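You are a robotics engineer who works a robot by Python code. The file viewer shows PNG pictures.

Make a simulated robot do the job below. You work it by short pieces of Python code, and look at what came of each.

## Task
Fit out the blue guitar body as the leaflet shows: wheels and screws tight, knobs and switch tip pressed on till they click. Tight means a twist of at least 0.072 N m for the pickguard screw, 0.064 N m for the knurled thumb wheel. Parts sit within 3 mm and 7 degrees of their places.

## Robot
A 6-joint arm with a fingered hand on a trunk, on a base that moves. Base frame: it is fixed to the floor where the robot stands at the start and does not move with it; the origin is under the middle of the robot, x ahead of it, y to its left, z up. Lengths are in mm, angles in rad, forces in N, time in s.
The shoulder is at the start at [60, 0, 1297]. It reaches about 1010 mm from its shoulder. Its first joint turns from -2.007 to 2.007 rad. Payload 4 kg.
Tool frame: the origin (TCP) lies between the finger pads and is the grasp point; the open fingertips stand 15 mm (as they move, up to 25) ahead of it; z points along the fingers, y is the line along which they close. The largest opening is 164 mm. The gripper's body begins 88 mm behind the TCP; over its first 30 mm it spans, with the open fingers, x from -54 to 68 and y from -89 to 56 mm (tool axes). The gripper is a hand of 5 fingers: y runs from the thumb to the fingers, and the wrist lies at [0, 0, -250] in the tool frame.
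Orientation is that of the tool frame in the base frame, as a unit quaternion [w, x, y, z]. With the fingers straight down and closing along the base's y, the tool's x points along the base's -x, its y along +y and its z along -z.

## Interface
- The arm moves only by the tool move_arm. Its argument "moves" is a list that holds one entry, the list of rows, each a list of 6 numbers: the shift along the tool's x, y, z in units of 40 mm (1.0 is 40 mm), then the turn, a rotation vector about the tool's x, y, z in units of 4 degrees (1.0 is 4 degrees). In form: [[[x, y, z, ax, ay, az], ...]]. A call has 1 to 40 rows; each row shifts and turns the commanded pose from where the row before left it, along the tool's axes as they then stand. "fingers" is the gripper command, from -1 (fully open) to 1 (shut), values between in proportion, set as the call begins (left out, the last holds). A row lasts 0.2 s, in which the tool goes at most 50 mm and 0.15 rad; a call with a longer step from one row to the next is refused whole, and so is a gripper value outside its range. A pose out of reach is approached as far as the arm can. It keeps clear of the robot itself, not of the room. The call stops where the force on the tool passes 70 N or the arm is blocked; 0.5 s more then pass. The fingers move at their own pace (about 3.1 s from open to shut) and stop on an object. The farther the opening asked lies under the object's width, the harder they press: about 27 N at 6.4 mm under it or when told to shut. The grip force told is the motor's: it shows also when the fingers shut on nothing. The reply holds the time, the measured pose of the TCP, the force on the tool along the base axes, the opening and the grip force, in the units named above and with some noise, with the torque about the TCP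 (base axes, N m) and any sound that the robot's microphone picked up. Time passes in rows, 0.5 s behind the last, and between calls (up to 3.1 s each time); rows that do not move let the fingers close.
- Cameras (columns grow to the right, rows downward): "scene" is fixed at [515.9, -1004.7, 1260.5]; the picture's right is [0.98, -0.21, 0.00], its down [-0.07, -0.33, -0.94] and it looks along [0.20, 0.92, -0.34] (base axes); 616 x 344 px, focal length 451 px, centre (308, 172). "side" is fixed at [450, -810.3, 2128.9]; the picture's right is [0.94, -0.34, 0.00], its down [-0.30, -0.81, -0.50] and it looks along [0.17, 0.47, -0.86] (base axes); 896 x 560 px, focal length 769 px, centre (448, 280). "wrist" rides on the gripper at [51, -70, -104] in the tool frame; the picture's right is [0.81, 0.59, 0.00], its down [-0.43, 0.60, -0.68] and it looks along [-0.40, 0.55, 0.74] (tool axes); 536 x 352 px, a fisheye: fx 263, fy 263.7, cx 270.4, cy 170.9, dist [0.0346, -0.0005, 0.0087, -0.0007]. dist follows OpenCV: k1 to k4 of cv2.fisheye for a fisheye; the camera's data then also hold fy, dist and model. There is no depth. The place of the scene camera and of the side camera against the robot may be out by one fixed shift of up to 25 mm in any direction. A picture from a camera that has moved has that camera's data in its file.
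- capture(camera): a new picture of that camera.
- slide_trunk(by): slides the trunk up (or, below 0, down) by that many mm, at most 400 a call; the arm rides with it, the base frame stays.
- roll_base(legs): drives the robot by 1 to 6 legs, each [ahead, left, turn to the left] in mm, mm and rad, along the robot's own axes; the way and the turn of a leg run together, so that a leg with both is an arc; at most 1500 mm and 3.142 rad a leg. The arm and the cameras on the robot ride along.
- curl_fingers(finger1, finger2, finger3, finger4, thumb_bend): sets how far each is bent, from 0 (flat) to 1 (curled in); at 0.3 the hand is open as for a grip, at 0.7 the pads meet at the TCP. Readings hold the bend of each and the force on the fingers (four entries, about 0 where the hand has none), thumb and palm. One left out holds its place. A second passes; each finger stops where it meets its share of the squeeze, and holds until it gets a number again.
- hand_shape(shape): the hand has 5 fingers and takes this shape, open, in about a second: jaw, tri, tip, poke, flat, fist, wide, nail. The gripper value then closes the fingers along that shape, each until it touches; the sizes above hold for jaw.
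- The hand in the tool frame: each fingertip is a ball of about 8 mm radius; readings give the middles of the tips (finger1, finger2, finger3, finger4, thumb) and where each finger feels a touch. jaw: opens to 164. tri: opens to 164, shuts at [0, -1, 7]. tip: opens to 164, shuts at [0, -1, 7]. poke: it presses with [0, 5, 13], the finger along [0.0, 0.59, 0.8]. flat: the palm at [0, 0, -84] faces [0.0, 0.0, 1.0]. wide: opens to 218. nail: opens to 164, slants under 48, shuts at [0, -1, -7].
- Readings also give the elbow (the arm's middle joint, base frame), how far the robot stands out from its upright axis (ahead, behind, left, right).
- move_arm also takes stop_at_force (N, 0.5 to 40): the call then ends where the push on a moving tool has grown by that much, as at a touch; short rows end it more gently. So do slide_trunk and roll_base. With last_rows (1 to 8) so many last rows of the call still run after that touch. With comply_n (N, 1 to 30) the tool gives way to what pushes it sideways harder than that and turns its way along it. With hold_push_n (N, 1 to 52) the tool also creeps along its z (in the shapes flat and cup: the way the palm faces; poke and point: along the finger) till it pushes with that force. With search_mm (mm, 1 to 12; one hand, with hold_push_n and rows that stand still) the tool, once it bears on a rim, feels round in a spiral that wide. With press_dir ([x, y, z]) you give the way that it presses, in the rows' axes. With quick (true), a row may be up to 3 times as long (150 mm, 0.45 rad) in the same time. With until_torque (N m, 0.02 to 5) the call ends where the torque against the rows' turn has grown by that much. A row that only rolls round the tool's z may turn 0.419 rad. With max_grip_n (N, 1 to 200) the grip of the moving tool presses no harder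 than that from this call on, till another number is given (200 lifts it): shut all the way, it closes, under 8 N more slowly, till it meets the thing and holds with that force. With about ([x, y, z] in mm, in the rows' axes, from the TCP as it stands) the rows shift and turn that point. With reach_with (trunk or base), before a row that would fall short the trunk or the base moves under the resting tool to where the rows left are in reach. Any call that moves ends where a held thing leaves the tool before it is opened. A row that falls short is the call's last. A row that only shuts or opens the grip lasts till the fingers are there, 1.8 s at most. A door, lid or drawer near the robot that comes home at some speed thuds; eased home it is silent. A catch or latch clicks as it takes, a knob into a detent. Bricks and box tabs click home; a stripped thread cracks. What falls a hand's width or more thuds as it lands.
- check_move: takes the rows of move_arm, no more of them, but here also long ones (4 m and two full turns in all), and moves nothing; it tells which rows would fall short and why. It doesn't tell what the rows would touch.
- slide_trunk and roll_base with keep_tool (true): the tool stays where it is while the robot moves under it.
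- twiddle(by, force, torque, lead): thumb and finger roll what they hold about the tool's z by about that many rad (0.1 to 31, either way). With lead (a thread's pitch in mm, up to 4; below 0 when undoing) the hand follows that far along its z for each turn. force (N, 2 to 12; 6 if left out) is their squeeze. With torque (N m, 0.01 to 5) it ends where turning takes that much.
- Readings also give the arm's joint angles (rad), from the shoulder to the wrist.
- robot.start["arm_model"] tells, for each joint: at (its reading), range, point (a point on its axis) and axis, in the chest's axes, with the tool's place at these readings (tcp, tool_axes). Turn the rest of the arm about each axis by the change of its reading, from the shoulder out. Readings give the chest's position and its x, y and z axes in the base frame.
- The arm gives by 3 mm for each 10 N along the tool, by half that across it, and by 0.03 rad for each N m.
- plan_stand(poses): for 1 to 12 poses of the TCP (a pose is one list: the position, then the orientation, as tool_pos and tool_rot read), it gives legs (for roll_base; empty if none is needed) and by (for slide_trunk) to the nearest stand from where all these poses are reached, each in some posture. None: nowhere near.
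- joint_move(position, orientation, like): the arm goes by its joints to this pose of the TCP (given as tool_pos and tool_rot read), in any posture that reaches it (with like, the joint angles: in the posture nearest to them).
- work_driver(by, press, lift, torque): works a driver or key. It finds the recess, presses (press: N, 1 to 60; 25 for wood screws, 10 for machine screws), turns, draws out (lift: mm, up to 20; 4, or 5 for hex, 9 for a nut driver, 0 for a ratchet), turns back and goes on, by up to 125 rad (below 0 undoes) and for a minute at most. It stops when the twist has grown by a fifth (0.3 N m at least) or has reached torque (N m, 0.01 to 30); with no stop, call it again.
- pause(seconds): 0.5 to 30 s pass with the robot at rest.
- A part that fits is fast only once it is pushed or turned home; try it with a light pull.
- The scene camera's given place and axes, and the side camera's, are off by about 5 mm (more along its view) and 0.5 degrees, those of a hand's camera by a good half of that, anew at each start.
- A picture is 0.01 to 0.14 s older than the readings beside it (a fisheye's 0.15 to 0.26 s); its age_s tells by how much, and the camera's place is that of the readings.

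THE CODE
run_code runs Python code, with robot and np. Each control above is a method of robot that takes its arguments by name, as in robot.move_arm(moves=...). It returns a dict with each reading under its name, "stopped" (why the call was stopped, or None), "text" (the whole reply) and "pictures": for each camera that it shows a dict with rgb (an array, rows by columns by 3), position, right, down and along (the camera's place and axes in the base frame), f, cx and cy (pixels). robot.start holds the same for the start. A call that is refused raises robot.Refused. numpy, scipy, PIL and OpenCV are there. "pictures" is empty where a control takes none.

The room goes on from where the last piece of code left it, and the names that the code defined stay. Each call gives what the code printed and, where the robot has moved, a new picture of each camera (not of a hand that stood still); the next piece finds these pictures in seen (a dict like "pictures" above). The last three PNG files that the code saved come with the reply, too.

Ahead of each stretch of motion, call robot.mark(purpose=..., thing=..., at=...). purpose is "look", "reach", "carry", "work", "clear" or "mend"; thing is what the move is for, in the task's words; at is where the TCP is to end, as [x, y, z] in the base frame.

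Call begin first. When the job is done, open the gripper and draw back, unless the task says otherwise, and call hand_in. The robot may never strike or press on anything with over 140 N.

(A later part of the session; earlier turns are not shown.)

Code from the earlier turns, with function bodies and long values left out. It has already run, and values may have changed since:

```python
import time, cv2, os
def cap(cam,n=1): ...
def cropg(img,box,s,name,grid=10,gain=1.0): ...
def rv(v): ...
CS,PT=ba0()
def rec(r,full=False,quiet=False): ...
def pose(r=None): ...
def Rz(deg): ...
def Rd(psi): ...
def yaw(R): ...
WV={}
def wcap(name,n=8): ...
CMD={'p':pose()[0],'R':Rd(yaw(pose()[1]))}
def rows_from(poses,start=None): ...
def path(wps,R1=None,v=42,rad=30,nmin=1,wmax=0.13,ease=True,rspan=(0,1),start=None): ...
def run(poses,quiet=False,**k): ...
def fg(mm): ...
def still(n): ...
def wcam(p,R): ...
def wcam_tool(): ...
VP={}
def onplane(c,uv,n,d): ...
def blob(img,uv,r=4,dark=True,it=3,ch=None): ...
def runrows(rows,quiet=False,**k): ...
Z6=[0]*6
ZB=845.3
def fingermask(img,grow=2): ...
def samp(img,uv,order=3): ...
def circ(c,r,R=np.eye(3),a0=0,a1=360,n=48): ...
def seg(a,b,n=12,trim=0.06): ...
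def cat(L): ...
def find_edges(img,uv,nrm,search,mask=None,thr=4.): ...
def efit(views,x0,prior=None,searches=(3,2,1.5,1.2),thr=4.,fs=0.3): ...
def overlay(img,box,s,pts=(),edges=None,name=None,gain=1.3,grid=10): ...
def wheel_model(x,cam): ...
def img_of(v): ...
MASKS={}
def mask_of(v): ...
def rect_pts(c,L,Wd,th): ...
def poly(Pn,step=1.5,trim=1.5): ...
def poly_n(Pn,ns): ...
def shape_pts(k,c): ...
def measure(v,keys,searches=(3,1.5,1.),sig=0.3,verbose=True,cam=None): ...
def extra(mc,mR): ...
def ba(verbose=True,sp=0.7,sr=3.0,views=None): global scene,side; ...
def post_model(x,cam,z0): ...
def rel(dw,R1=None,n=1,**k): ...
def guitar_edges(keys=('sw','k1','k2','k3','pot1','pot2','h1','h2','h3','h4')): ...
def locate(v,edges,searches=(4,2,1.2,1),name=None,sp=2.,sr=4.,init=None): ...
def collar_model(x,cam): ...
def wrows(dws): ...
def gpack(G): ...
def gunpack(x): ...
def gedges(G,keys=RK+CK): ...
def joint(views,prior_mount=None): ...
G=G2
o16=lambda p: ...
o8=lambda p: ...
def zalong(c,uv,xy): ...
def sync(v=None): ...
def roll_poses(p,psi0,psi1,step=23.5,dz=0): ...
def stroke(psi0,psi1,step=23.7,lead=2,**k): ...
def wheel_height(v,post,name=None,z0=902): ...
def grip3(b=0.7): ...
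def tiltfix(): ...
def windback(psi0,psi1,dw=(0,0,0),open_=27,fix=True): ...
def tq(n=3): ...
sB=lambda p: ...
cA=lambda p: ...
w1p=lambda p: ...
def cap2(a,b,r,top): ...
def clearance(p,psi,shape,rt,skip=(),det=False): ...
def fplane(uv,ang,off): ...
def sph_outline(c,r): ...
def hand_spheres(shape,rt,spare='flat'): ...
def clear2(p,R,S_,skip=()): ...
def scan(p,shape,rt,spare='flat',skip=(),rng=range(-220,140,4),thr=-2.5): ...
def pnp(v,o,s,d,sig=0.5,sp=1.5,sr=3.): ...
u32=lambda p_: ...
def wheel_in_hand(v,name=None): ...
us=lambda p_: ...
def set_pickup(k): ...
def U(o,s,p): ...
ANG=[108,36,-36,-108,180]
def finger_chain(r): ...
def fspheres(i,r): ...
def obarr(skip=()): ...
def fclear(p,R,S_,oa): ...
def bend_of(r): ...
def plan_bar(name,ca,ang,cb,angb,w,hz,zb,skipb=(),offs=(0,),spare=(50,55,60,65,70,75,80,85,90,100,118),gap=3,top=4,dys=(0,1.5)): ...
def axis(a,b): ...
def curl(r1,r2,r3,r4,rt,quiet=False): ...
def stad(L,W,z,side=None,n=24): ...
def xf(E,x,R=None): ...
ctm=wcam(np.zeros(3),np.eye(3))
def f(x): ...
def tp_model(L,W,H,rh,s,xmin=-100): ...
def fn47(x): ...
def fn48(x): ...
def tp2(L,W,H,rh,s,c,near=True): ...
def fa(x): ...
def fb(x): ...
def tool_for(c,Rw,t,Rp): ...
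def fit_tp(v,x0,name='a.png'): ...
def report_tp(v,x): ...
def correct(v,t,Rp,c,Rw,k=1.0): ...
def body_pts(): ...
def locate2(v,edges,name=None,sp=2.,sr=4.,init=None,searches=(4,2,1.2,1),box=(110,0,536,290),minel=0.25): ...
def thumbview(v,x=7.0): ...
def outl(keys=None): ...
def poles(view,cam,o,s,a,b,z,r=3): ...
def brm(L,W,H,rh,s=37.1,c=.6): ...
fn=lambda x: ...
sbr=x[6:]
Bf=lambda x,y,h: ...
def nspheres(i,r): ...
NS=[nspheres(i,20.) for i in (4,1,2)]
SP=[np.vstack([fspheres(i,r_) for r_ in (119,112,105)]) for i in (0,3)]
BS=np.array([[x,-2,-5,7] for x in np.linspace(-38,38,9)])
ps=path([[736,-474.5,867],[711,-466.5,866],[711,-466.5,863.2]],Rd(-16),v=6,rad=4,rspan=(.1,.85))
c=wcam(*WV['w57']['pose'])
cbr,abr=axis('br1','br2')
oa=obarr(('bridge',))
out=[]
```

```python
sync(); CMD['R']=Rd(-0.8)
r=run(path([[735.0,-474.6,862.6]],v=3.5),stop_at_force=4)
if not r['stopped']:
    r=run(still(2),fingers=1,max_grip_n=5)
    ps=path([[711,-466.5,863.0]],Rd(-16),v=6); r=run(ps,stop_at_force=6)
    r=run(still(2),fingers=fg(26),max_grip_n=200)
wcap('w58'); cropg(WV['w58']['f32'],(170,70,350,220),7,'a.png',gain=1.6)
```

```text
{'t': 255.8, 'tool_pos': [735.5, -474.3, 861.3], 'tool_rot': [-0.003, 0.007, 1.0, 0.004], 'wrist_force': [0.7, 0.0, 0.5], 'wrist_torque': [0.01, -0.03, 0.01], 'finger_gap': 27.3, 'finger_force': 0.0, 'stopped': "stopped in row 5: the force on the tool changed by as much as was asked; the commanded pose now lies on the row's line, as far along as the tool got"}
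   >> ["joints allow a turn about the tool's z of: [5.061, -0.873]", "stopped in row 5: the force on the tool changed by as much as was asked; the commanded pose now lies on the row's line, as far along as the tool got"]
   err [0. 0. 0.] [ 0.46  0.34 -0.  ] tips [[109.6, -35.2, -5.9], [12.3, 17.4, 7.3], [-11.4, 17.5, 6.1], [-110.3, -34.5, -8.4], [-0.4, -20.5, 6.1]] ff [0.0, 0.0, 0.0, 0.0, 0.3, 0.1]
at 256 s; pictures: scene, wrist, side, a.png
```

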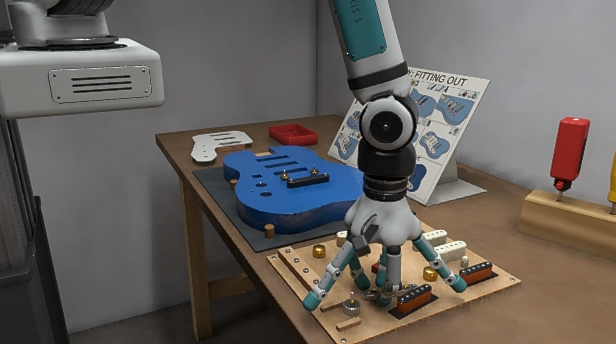

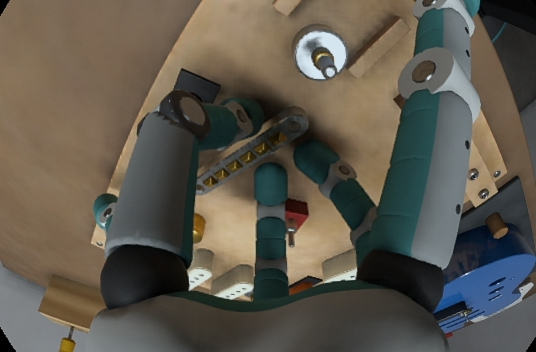

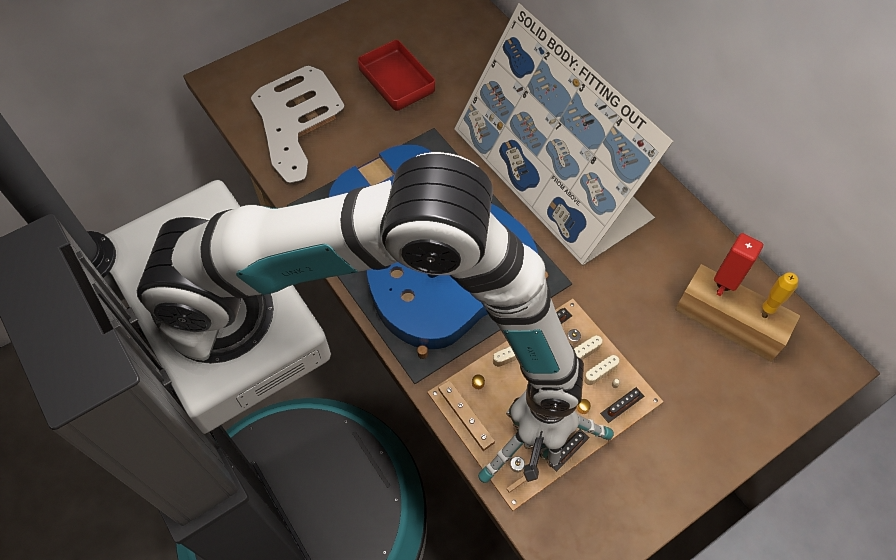

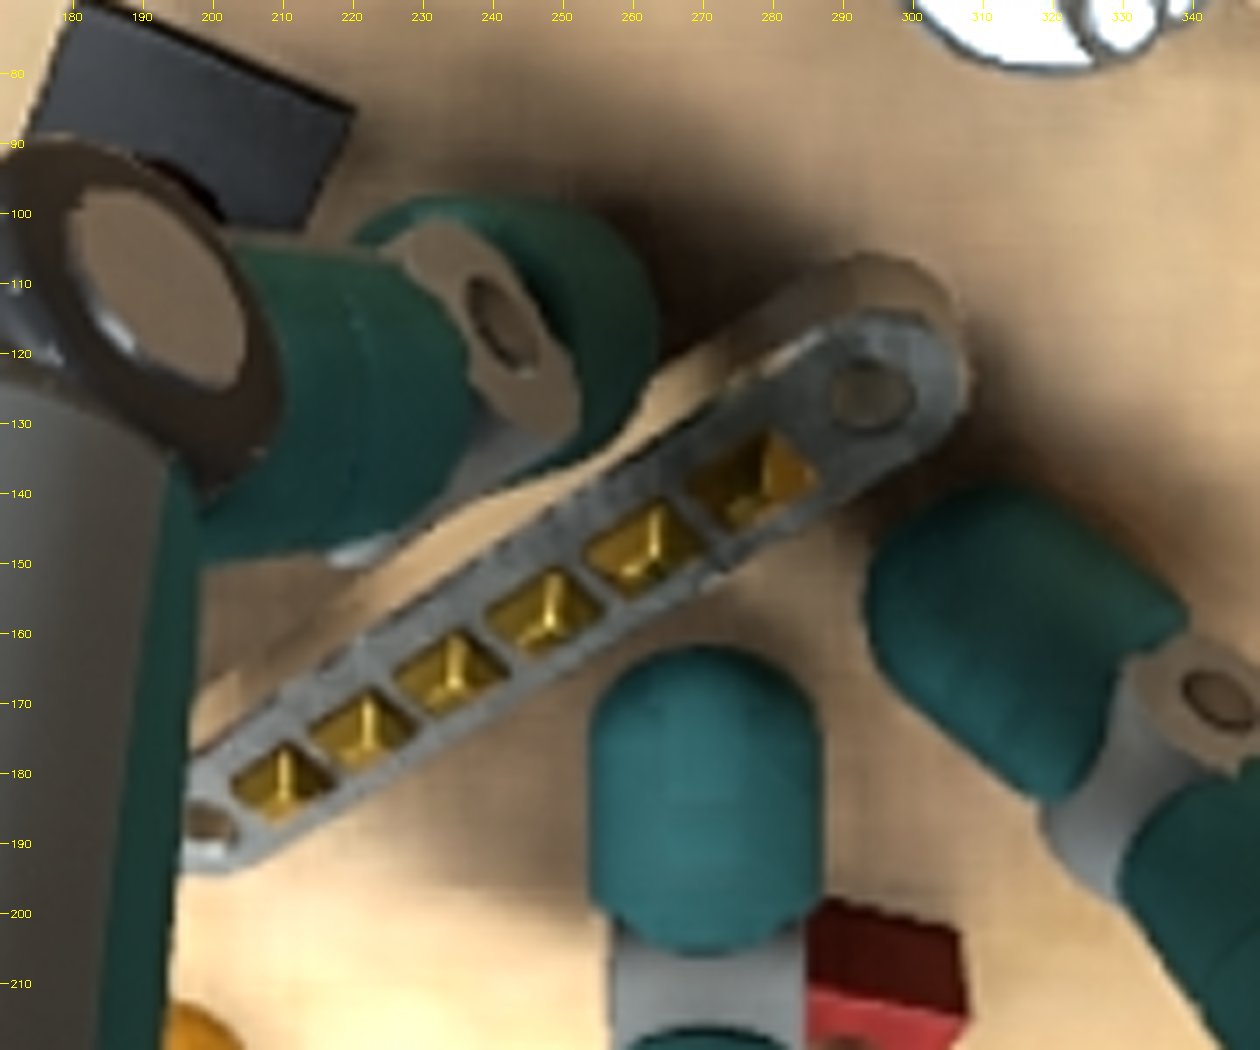

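```python
r=run(path([CMD['p']+[0,0,1.0]],nmin=2),fingers=1,max_grip_n=5)
ps=path([[711,-466.5,863.0]],Rd(-16),v=6); r=run(ps,stop_at_force=7)
wcap('w58'); cropg(WV['w58']['f32'],(170,70,350,220),7,'a.png',gain=1.6)
```

```text
{'t': 256.7, 'tool_pos': [736.5, -473.9, 862.5], 'tool_rot': [-0.002, 0.007, 1.0, 0.004], 'wrist_force': [1.2, 0.5, 1.3], 'wrist_torque': [0.01, 0.02, 0.02], 'finger_gap': 9.3, 'finger_force': 5.2, 'stopped': None}
   >> ['touch: [-, [7.7, 4.8, 9.1], [-9.2, 5.1, 10.5], -, [-0.6, -9.3, 7.7]]', "joints allow a turn about the tool's z of: [5.061, -0.873]"]
   err [1.  0.4 0.2] [ 0.46  0.23 -0.  ] tips [[109.6, -35.2, -5.9], [7.9, 11.0, 8.0], [-7.6, 12.0, 7.4], [-110.3, -34.5, -8.4], [0.2, -14.7, 8.2]] ff [0.1, 1.5, 1.9, 0.1, 2.7, 0.0]
{'t': 258.6, 'tool_pos': [709.7, -466.3, 861.3], 'tool_rot': [-0.004, 0.139, 0.99, 0.004], 'wrist_force': [0.3, -0.1, -0.5], 'wrist_torque': [-0.02, 0.0, 0.01], 'finger_gap': 10.5, 'finger_force': 5.1, 'stopped': None}
   >> ['touch: [-, [6.7, 5.1, 7.1], [-6.8, 5.9, 6.7], [-86.3, -23.8, -4.7], [-0.1, -9.0, 7.3]]', "joints allow a turn about the tool's z of: [4.712, -1.222]"]
   err [-1.3  0.2 -1.7] [0.52 0.39 0.02] tips [[100.5, -31.8, -0.5], [7.3, 10.8, 7.5], [-8.1, 10.2, 7.2], [-93.8, -30.9, 3.4], [-0.1, -14.7, 7.5]] ff [0.1, 2.9, 2.8, 0.3, 5.2, 0.0]
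at 259 s; pictures: scene, wrist, side, a.png
```

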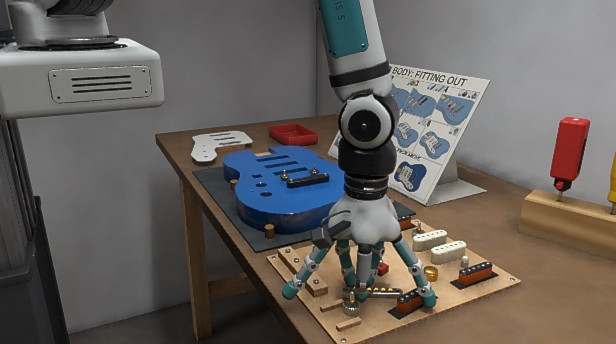

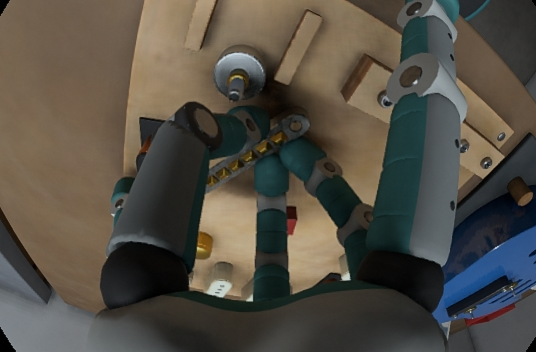

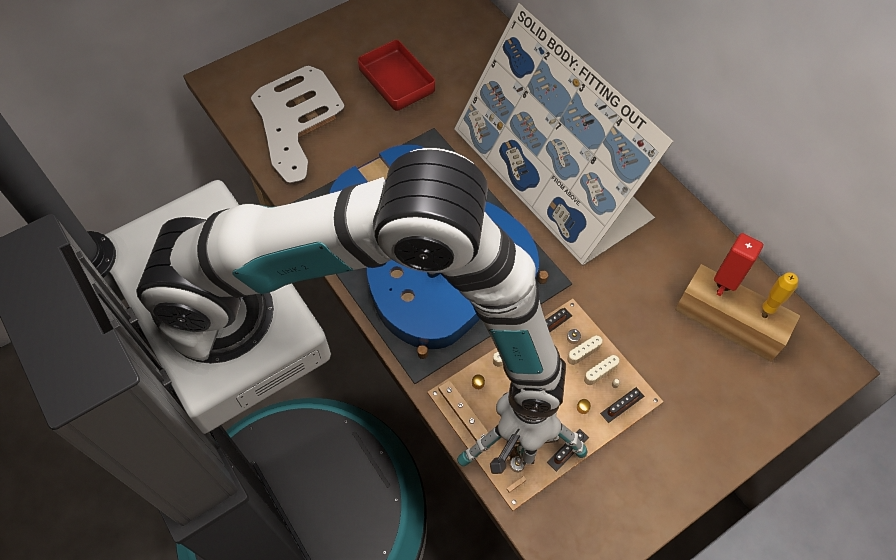

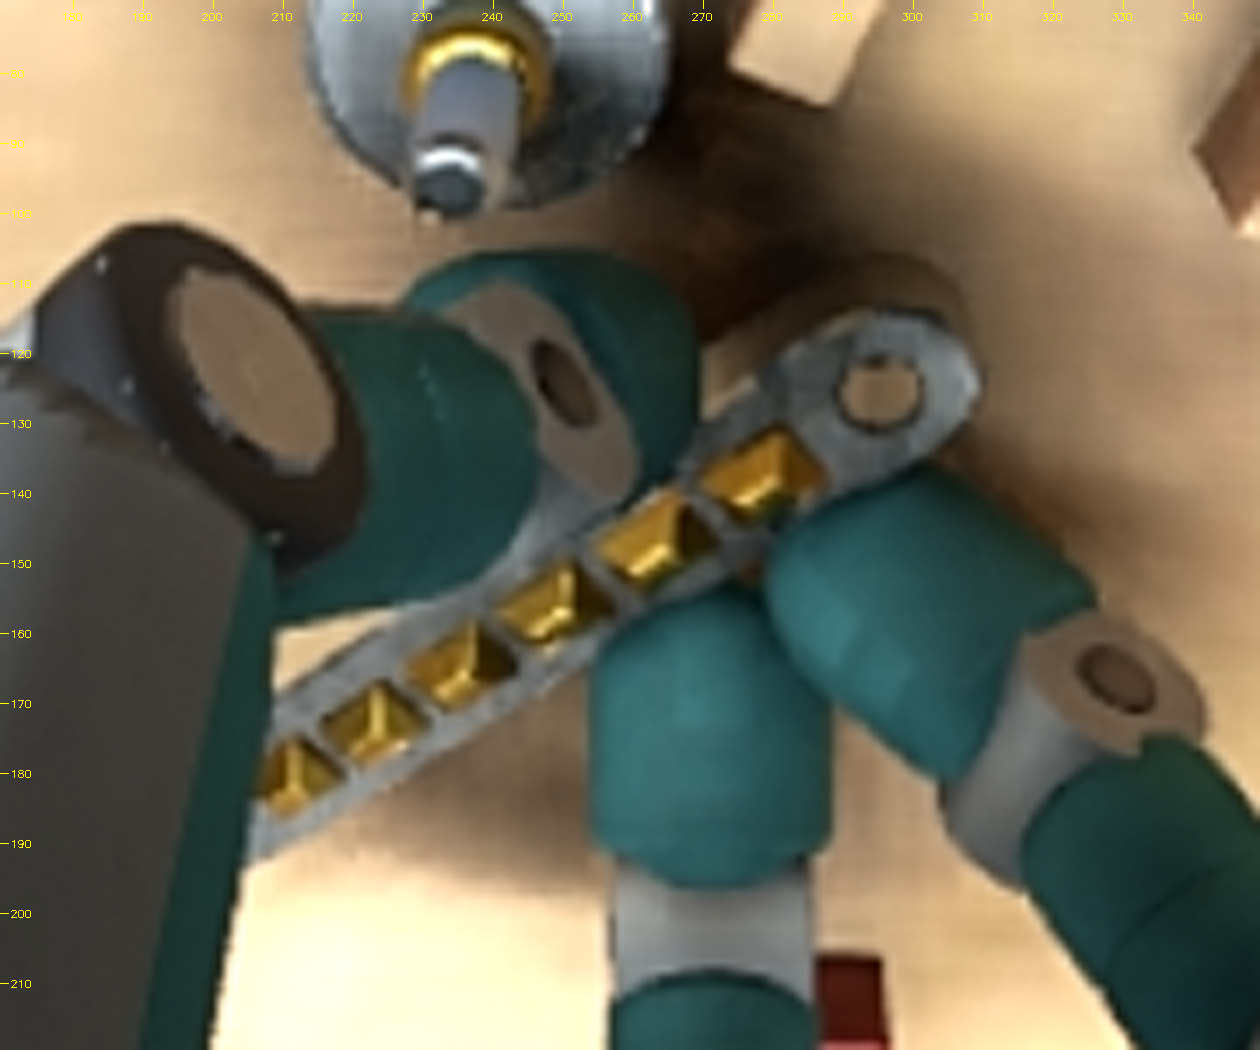

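```python
ps=still(1)+path([CMD['p']+[0,0,22],[727.5,-470,903]],v=16,rad=12)
r=run(ps,fingers=fg(19),max_grip_n=200)
r=rec(robot.hand_shape(shape='nail'))
wcap('w59'); cropg(WV['w59']['f32'],(110,0,430,240),4,'a.png',gain=1.4)
```

```text
{'t': 261.3, 'tool_pos': [729.1, -469.5, 903.8], 'tool_rot': [-0.004, 0.139, 0.99, 0.004], 'wrist_force': [0.2, 0.9, 0.5], 'wrist_torque': [-0.01, -0.01, 0.0], 'finger_gap': 19.1, 'finger_force': 0.0, 'stopped': None}
   >> ["joints allow a turn about the tool's z of: [4.712, -1.222]"]
   err [1.6 0.5 0.8] [0.52 0.39 0.02] tips [[111.3, -36.4, -9.6], [10.3, 14.3, 6.1], [-9.5, 14.4, 7.4], [-110.9, -35.7, -9.3], [0.0, -17.0, 6.0]] ff [0.0, 0.1, 0.1, 0.0, 0.0, 0.0]
{'t': 262.2, 'tool_pos': [728.9, -469.4, 903.7], 'tool_rot': [-0.004, 0.139, 0.99, 0.004], 'wrist_force': [0.3, -0.6, 0.3], 'wrist_torque': [-0.02, 0.01, 0.01], 'finger_gap': 156.9, 'finger_force': 0.0, 'stopped': None}
at 262 s; pictures: scene, wrist, side, a.png
```

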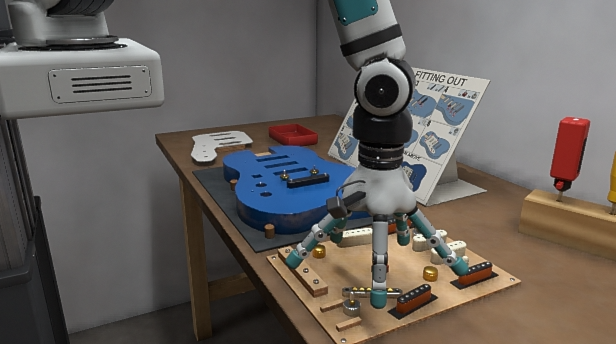

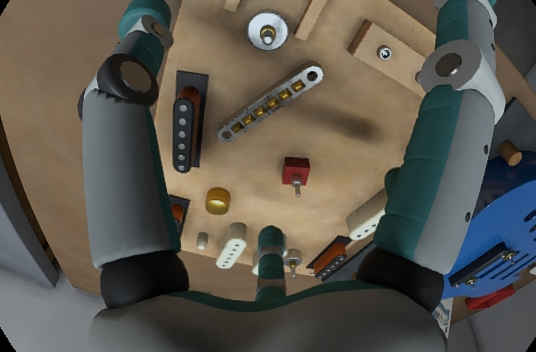

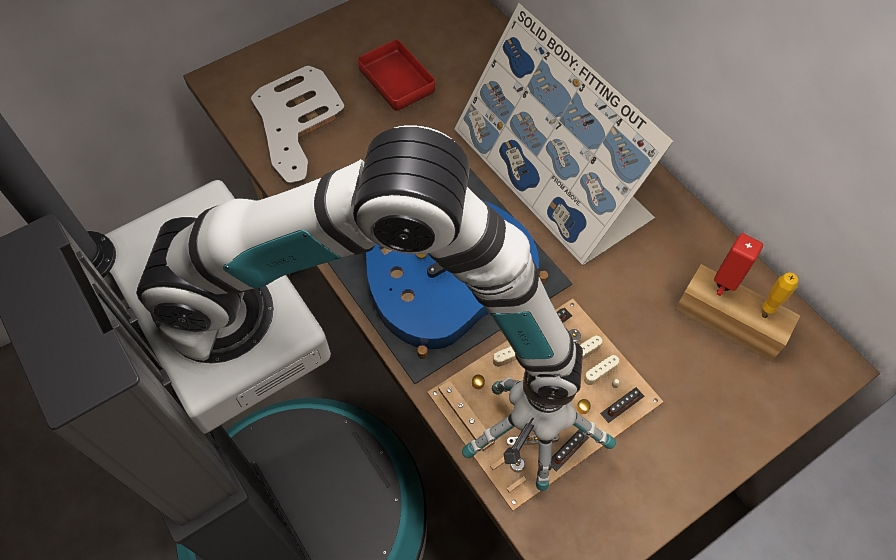

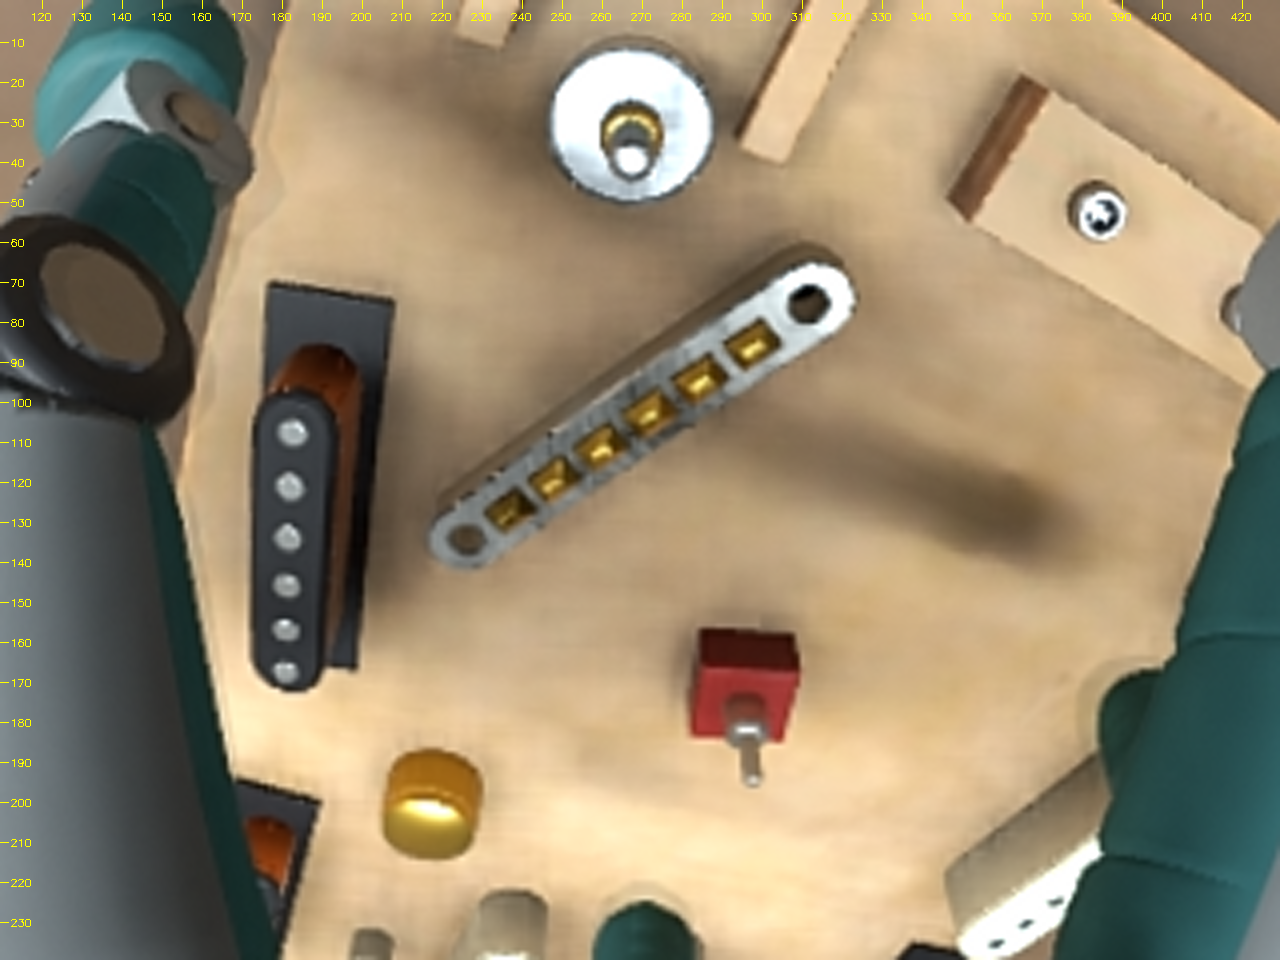

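```python
c=wcam(*WV['w59']['pose']); o=(110,0)
PT['br1']=c.onz(U(o,4,(809,303)),855); PT['br2']=c.onz(U(o,4,(467,538)),855); print(PT['br1'],PT['br2'],np.linalg.norm(PT['br1']-PT['br2']))
PT['pA1']=c.onz(U(o,4,(293,432)),867.15); PT['pA2']=c.onz(U(o,4,(286,671)),867.15); set_pickup('A'); print(PT['pA1'],PT['pA2'],c.onz(U(o,4,(632,125)),859),c.onz(U(o,4,(752,778)),878))
cbr,abr=axis('br1','br2'); print(cbr,abr); oa=obarr(('bridge',))
pg=np.r_[cbr[:2],ZB+1.5]+Rz(abr)@[0,2.0,0]; print(pg,[fclear(pg,Rd(abr),S_,oa) for S_ in NS+SP])
robot.mark(purpose='reach',thing='bridge',at=list(pg))
a=pg+[0,0,52]; ps=path([a],Rd(abr),nmin=9,ease=False); ps+=path([pg+[0,0,14]],v=12,start=ps[-1]); ps+=[ps[-1]]
r=run(ps,fingers=fg(24))
wcap('w60'); c=wcam(*WV['w60']['pose']); E=brm(*sbr)[0]@Rd(abr).T+cbr
overlay(WV['w60']['f32'],(150,30,370,210),6,[c.proj(E)],name='a.png',gain=1.4)
```

```text
[ 693.16 -463.09  855.  ] [ 764.27 -481.47  855.  ] 73.4484518992841
[ 755.33 -518.62  867.15] [ 802.91 -497.15  867.15] [ 687.26 -502.87  859.  ] [ 763.42 -415.91  878.  ]
[ 728.71 -472.28  855.  ] -14.497415162030254
[ 729.21 -470.34  846.8 ] [(11.4, 'potN'), (31.2, 'switch'), (5.9, 'switch'), (10.8, 'rails'), (7.1, 'pickA')]
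{'t': 265.9, 'tool_pos': [729.5, -469.7, 860.8], 'tool_rot': [-0.001, 0.126, 0.992, 0.005], 'wrist_force': [0.2, 0.2, -1.3], 'wrist_torque': [0.0, -0.02, 0.02], 'finger_gap': 23.2, 'finger_force': 0.1, 'stopped': None}
   >> ["joints allow a turn about the tool's z of: [4.712, -1.222]"]
   err [0.29 0.64 0.  ] [0.58 0.04 0.02] tips [[113.9, -36.1, -11.0], [11.3, 16.3, -7.0], [-11.1, 16.4, -7.3], [-113.2, -35.6, -11.2], [0.1, -20.3, -6.7]] ff [0.0, 0.0, 0.1, 0.1, 0.0, 0.1]
at 266 s; pictures: scene, wrist, side, a.png
```

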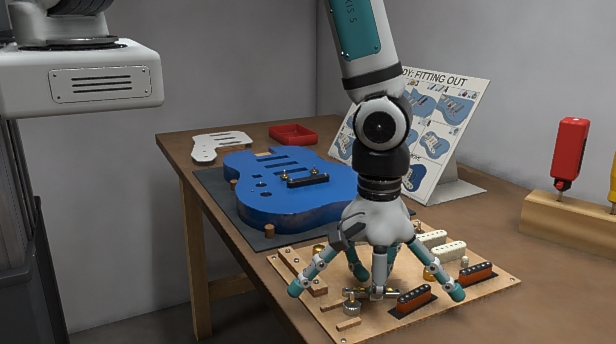

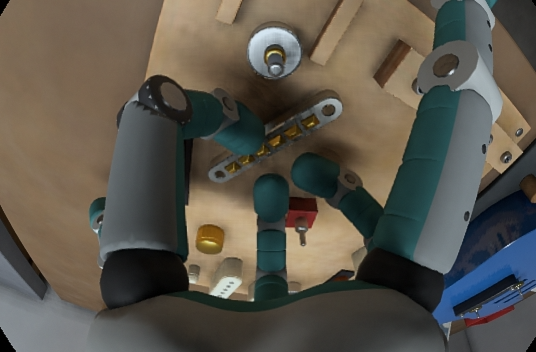

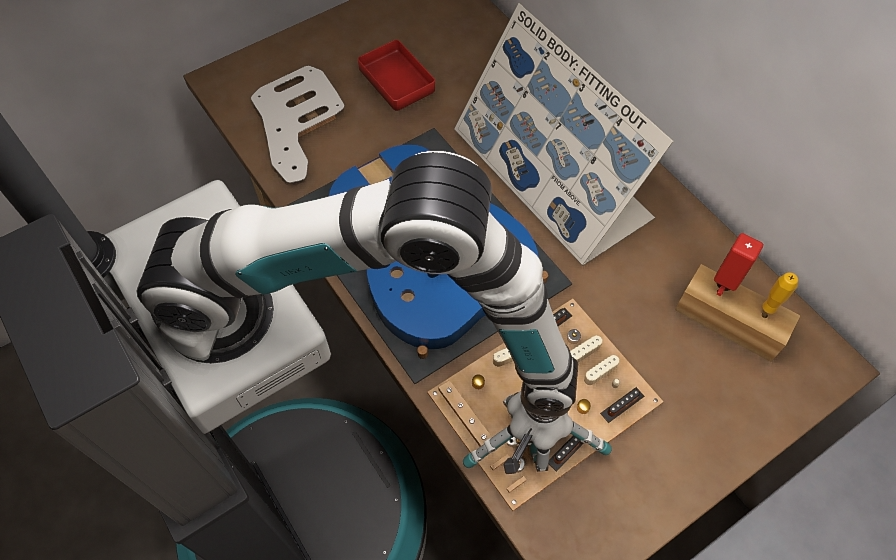

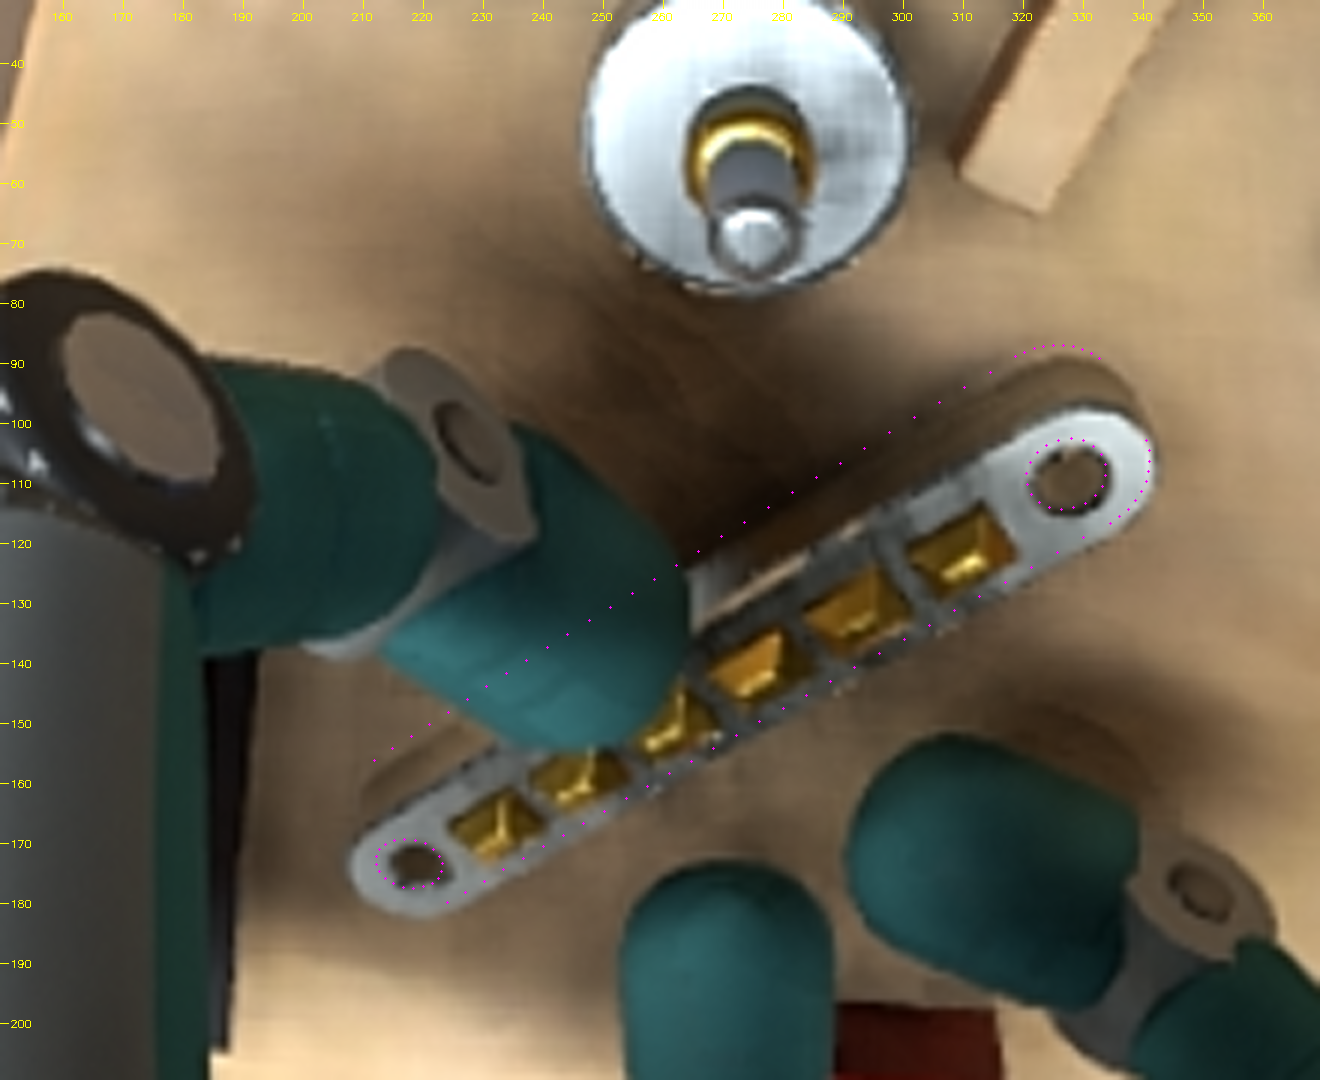

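```python
a=pg+[0,0,3.5]
r=run(path([a],v=4.5)+path([pg+[0,0,-3]],v=1.3,ease=False,start=(a,CMD['R'])),stop_at_force=3)
r=runrows([Z6]*3,fingers=1,max_grip_n=6,hold_push_n=3)
robot.mark(purpose='carry',thing='bridge',at=[699.5,-75,904])
r=run(path([CMD['p']+[0,0,16]],v=7))
wcap('w61'); cropg(WV['w61']['f32'],(170,70,370,220),6,'a.png',gain=1.6)
C1=cap('scene',10); cropg(C1['f32'],(330,250,460,335),10,'b.png',gain=1.3)
```

```text
{'t': 268.6, 'tool_pos': [730.1, -469.7, 846.7], 'tool_rot': [-0.001, 0.126, 0.992, 0.003], 'wrist_force': [-0.3, -0.4, 1.4], 'wrist_torque': [0.0, -0.01, 0.02], 'finger_gap': 24.0, 'finger_force': 0.1, 'stopped': "stopped in row 10: the force on the tool changed by as much as was asked; the commanded pose now lies on the row's line, as far along as the tool got"}
   >> ['touch: [-, -, -, -, [-0.6, -19.0, -0.3]]', "joints allow a turn about the tool's z of: [4.712, -1.222]", "stopped in row 10: the force on the tool changed by as much as was asked; the commanded pose now lies on the row's line, as far along as the tool got"]
   err [0. 0. 0.] [0.36 0.07 0.02] tips [[113.9, -36.1, -11.0], [11.9, 15.9, -7.8], [-11.9, 16.7, -7.8], [-113.2, -35.6, -11.2], [0.4, -20.0, -8.0]] ff [0.0, 0.0, 0.1, 0.0, 1.1, 0.0]
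{'t': 270.2, 'tool_pos': [728.5, -469.9, 845.9], 'tool_rot': [0.001, 0.127, 0.992, 0.003], 'wrist_force': [-1.6, -1.0, 3.0], 'wrist_torque': [-0.06, -0.02, -0.06], 'finger_gap': 13.8, 'finger_force': 5.6, 'stopped': None}
   >> ['mean force: [-0.12, -0.45, 2.12]', 'touch: [[97.1, -29.4, -0.2], [7.9, 5.1, -4.6], [-9.4, 6.0, -4.4], [-102.8, -29.9, -0.4], [0.1, -8.2, -8.2]]', "joints allow a turn about the tool's z of: [4.712, -1.222]"]
   tips [[102.5, -32.2, -3.0], [7.7, 11.8, -7.9], [-8.1, 12.7, -7.5], [-105.3, -34.0, -3.8], [-0.6, -14.2, -7.8]] ff [2.9, 3.0, 3.1, 2.5, 5.7, 0.0] tilt [ 0.33 -0.16 -0.09]
{'t': 271.3, 'tool_pos': [729.6, -470.0, 861.5], 'tool_rot': [-0.001, 0.125, 0.992, 0.004], 'wrist_force': [-0.6, 0.0, -0.8], 'wrist_torque': [-0.02, 0.0, 0.0], 'finger_gap': 13.7, 'finger_force': 5.8, 'stopped': None}
   >> ['touch: [-, [8.4, 4.9, -4.2], [-9.2, 5.5, -4.6], -, [-0.1, -8.2, -6.6]]', "joints allow a turn about the tool's z of: [4.712, -1.222]"]
   err [ 1.1 -0.1 -0.4] [0.47 0.06 0.13] tips [[92.1, -30.0, 3.7], [7.7, 11.8, -7.9], [-7.6, 12.2, -8.1], [-100.2, -31.9, 0.3], [-0.6, -14.2, -7.8]] ff [0.1, 2.8, 2.9, 0.0, 5.7, 0.1]
at 271 s; pictures: scene, wrist, side, a.png, b.png
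```

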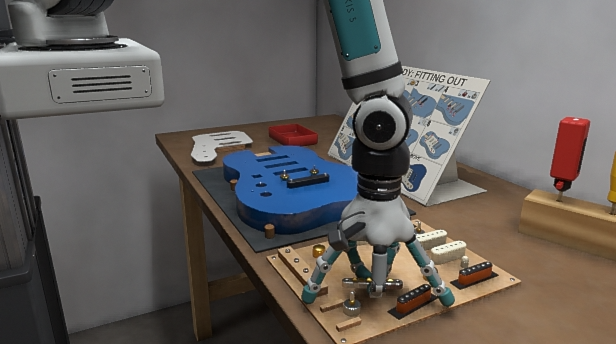

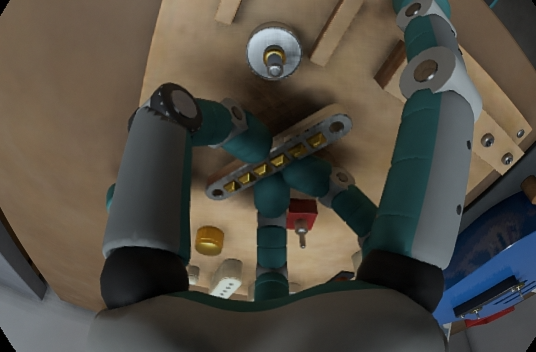

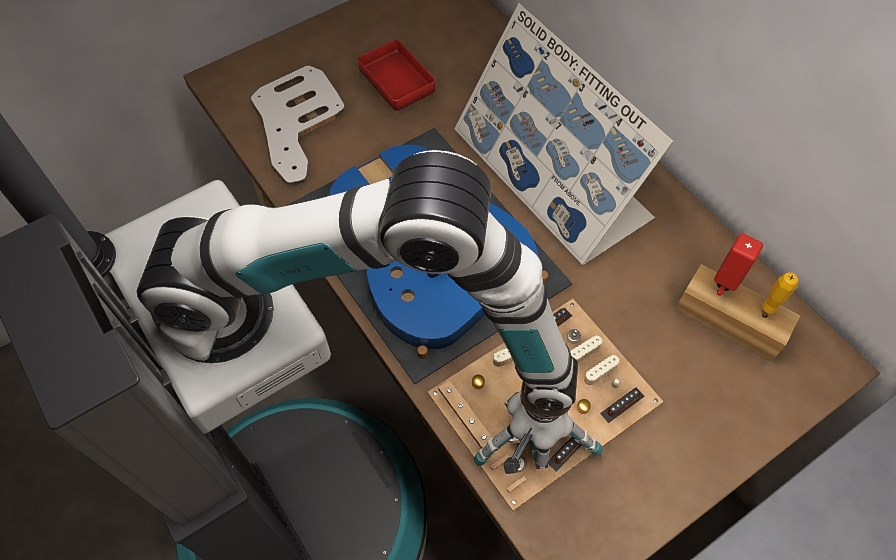

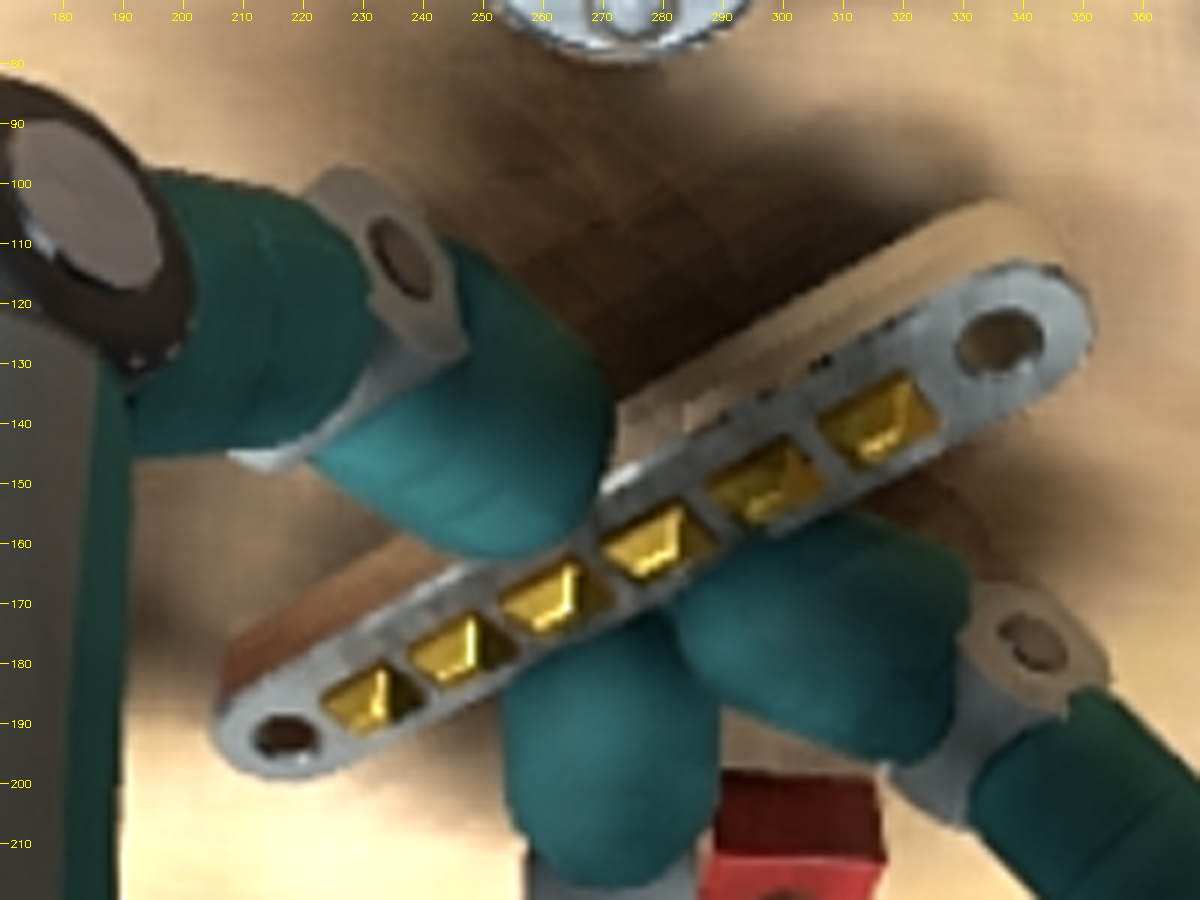

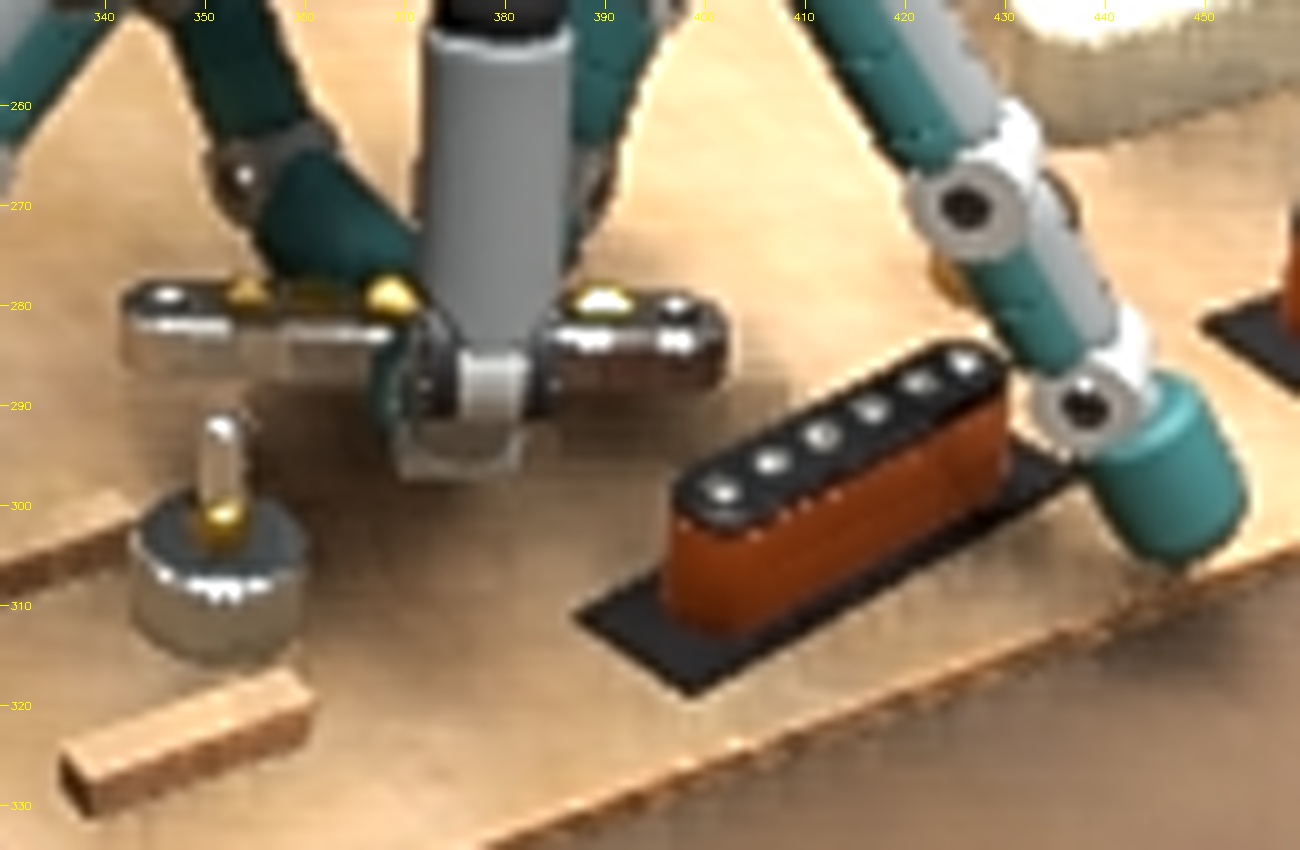

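```python
def fit_br(v,x0,name='a.png',free=False):
    img=WV[v]['f32']; m=fingermask(img); mm=np.zeros(m.shape,np.uint8); cv2.fillPoly(mm,[np.array([(170,80),(245,100),(274,130),(272,160),(250,165),(215,150),(170,150)])],1); m=m|(mm>0)
    M_=cat([brm(89,13.4,9.3,3.2),circ([-37.8,0,.2],6.5,a0=90,a1=190,n=10)])
    fn=lambda x:(ctm,)+xf(M_,x)
    x,sd,D,rms=efit([(np.clip(img*1.5,0,300),m,fn)],x0,prior=lambda x:(x-x0)/np.array([2,2,2,10,3,3]),searches=(3,2,1.2,1),thr=4)
    print('piece',x,sd,rms,D[0][1].sum())
    overlay(img,(170,70,370,220),6,[ctm.proj(fn(x)[1])],D[0],name=name,gain=1.6)
    return x
xbr=fit_br('w61',np.array([0,-1.4,-9,8,0,0.]),'b.png')
cp,ap=axis('post1','post2'); print(cp,ap)
pt,Rt=tool_for([cp[0],cp[1],913.1+9.3+8],Rd(ap),xbr[:3],rv(xbr[3:]/100)); print(pt,yaw(Rt))
p0=CMD['p'].copy(); ps=path([[p0[0],p0[1],945],[pt[0],pt[1]-20,948],pt+[0,0,4],pt],Rt,v=36,rad=40,rspan=(.25,.85))
r=run(ps+[ps[-1]])
wcap('w62',12); xbr=fit_br('w62',xbr); MASKS['w62']=fingermask(WV['w62']['f32'])
locate2('w62',gedges(G,['k1','k2','k3','pot1','pot2','sw']),name='c.png')
def report_br(v,x):
    p,R=VP[v]; Rw=R@rv(x[3:6]/100); c=p+R@x[:3]
    print('axis',Rd(ap).T@Rw[:,2],'long',Rd(ap).T@Rw[:,0])
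    for s,k in ((1,'post1'),(-1,'post2')):
        b=c+Rw@[s*37.1,0,9.3]; print(k,b,Rz(ap).T@(b-PT[k]))
report_br('w62',xbr)
```

```text
piece [  0.8   -1.73 -10.08   3.57   2.77  -1.7 ] [0.05 0.14 0.19 1.01 0.39 0.28] 0.31059500377693894 106
[699.55 -76.28 913.1 ] 14.39193888553498
[700.11 -73.99 920.41] 13.444908766752429
{'t': 275.6, 'tool_pos': [700.1, -75.3, 921.7], 'tool_rot': [0.011, -0.117, 0.993, 0.023], 'wrist_force': [0.1, -0.3, -0.4], 'wrist_torque': [-0.01, 0.04, 0.03], 'finger_gap': 13.6, 'finger_force': 6.1, 'stopped': None}
   >> ['touch: [-, [8.8, 4.4, -4.1], [-8.9, 4.6, -3.6], -, [0.1, -9.6, -7.0]]', "joints allow a turn about the tool's z of: [4.538, -1.396]"]
   err [-0.01 -1.31  1.29] [0.4  0.11 0.03] tips [[89.8, -28.6, 4.7], [8.7, 13.1, -8.1], [-8.9, 11.4, -7.8], [-100.2, -31.9, 0.3], [-0.6, -14.2, -7.8]] ff [0.0, 3.2, 3.5, 0.0, 6.6, 0.1]
piece [  1.45  -2.2  -10.42   6.68   0.14  -1.48] [0.05 0.14 0.2  0.96 0.41 0.3 ] 0.2727548758734634 104
locate w62 [ 0.75  0.6  -0.54  0.93  0.86 -1.13] [0.11 0.11 0.19 1.12 1.5  0.74] rms 0.31 n 103
axis [-0.03 -0.02  1.  ] long [1.   0.   0.03]
post1 [664.11 -86.92 921.2 ] [ 0.14 -1.51  8.1 ]
post2 [736.02 -68.75 923.08] [ 0.09 -1.77  9.98]
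at 276 s; pictures: scene, wrist, side, b.png, a.png, c.png
```

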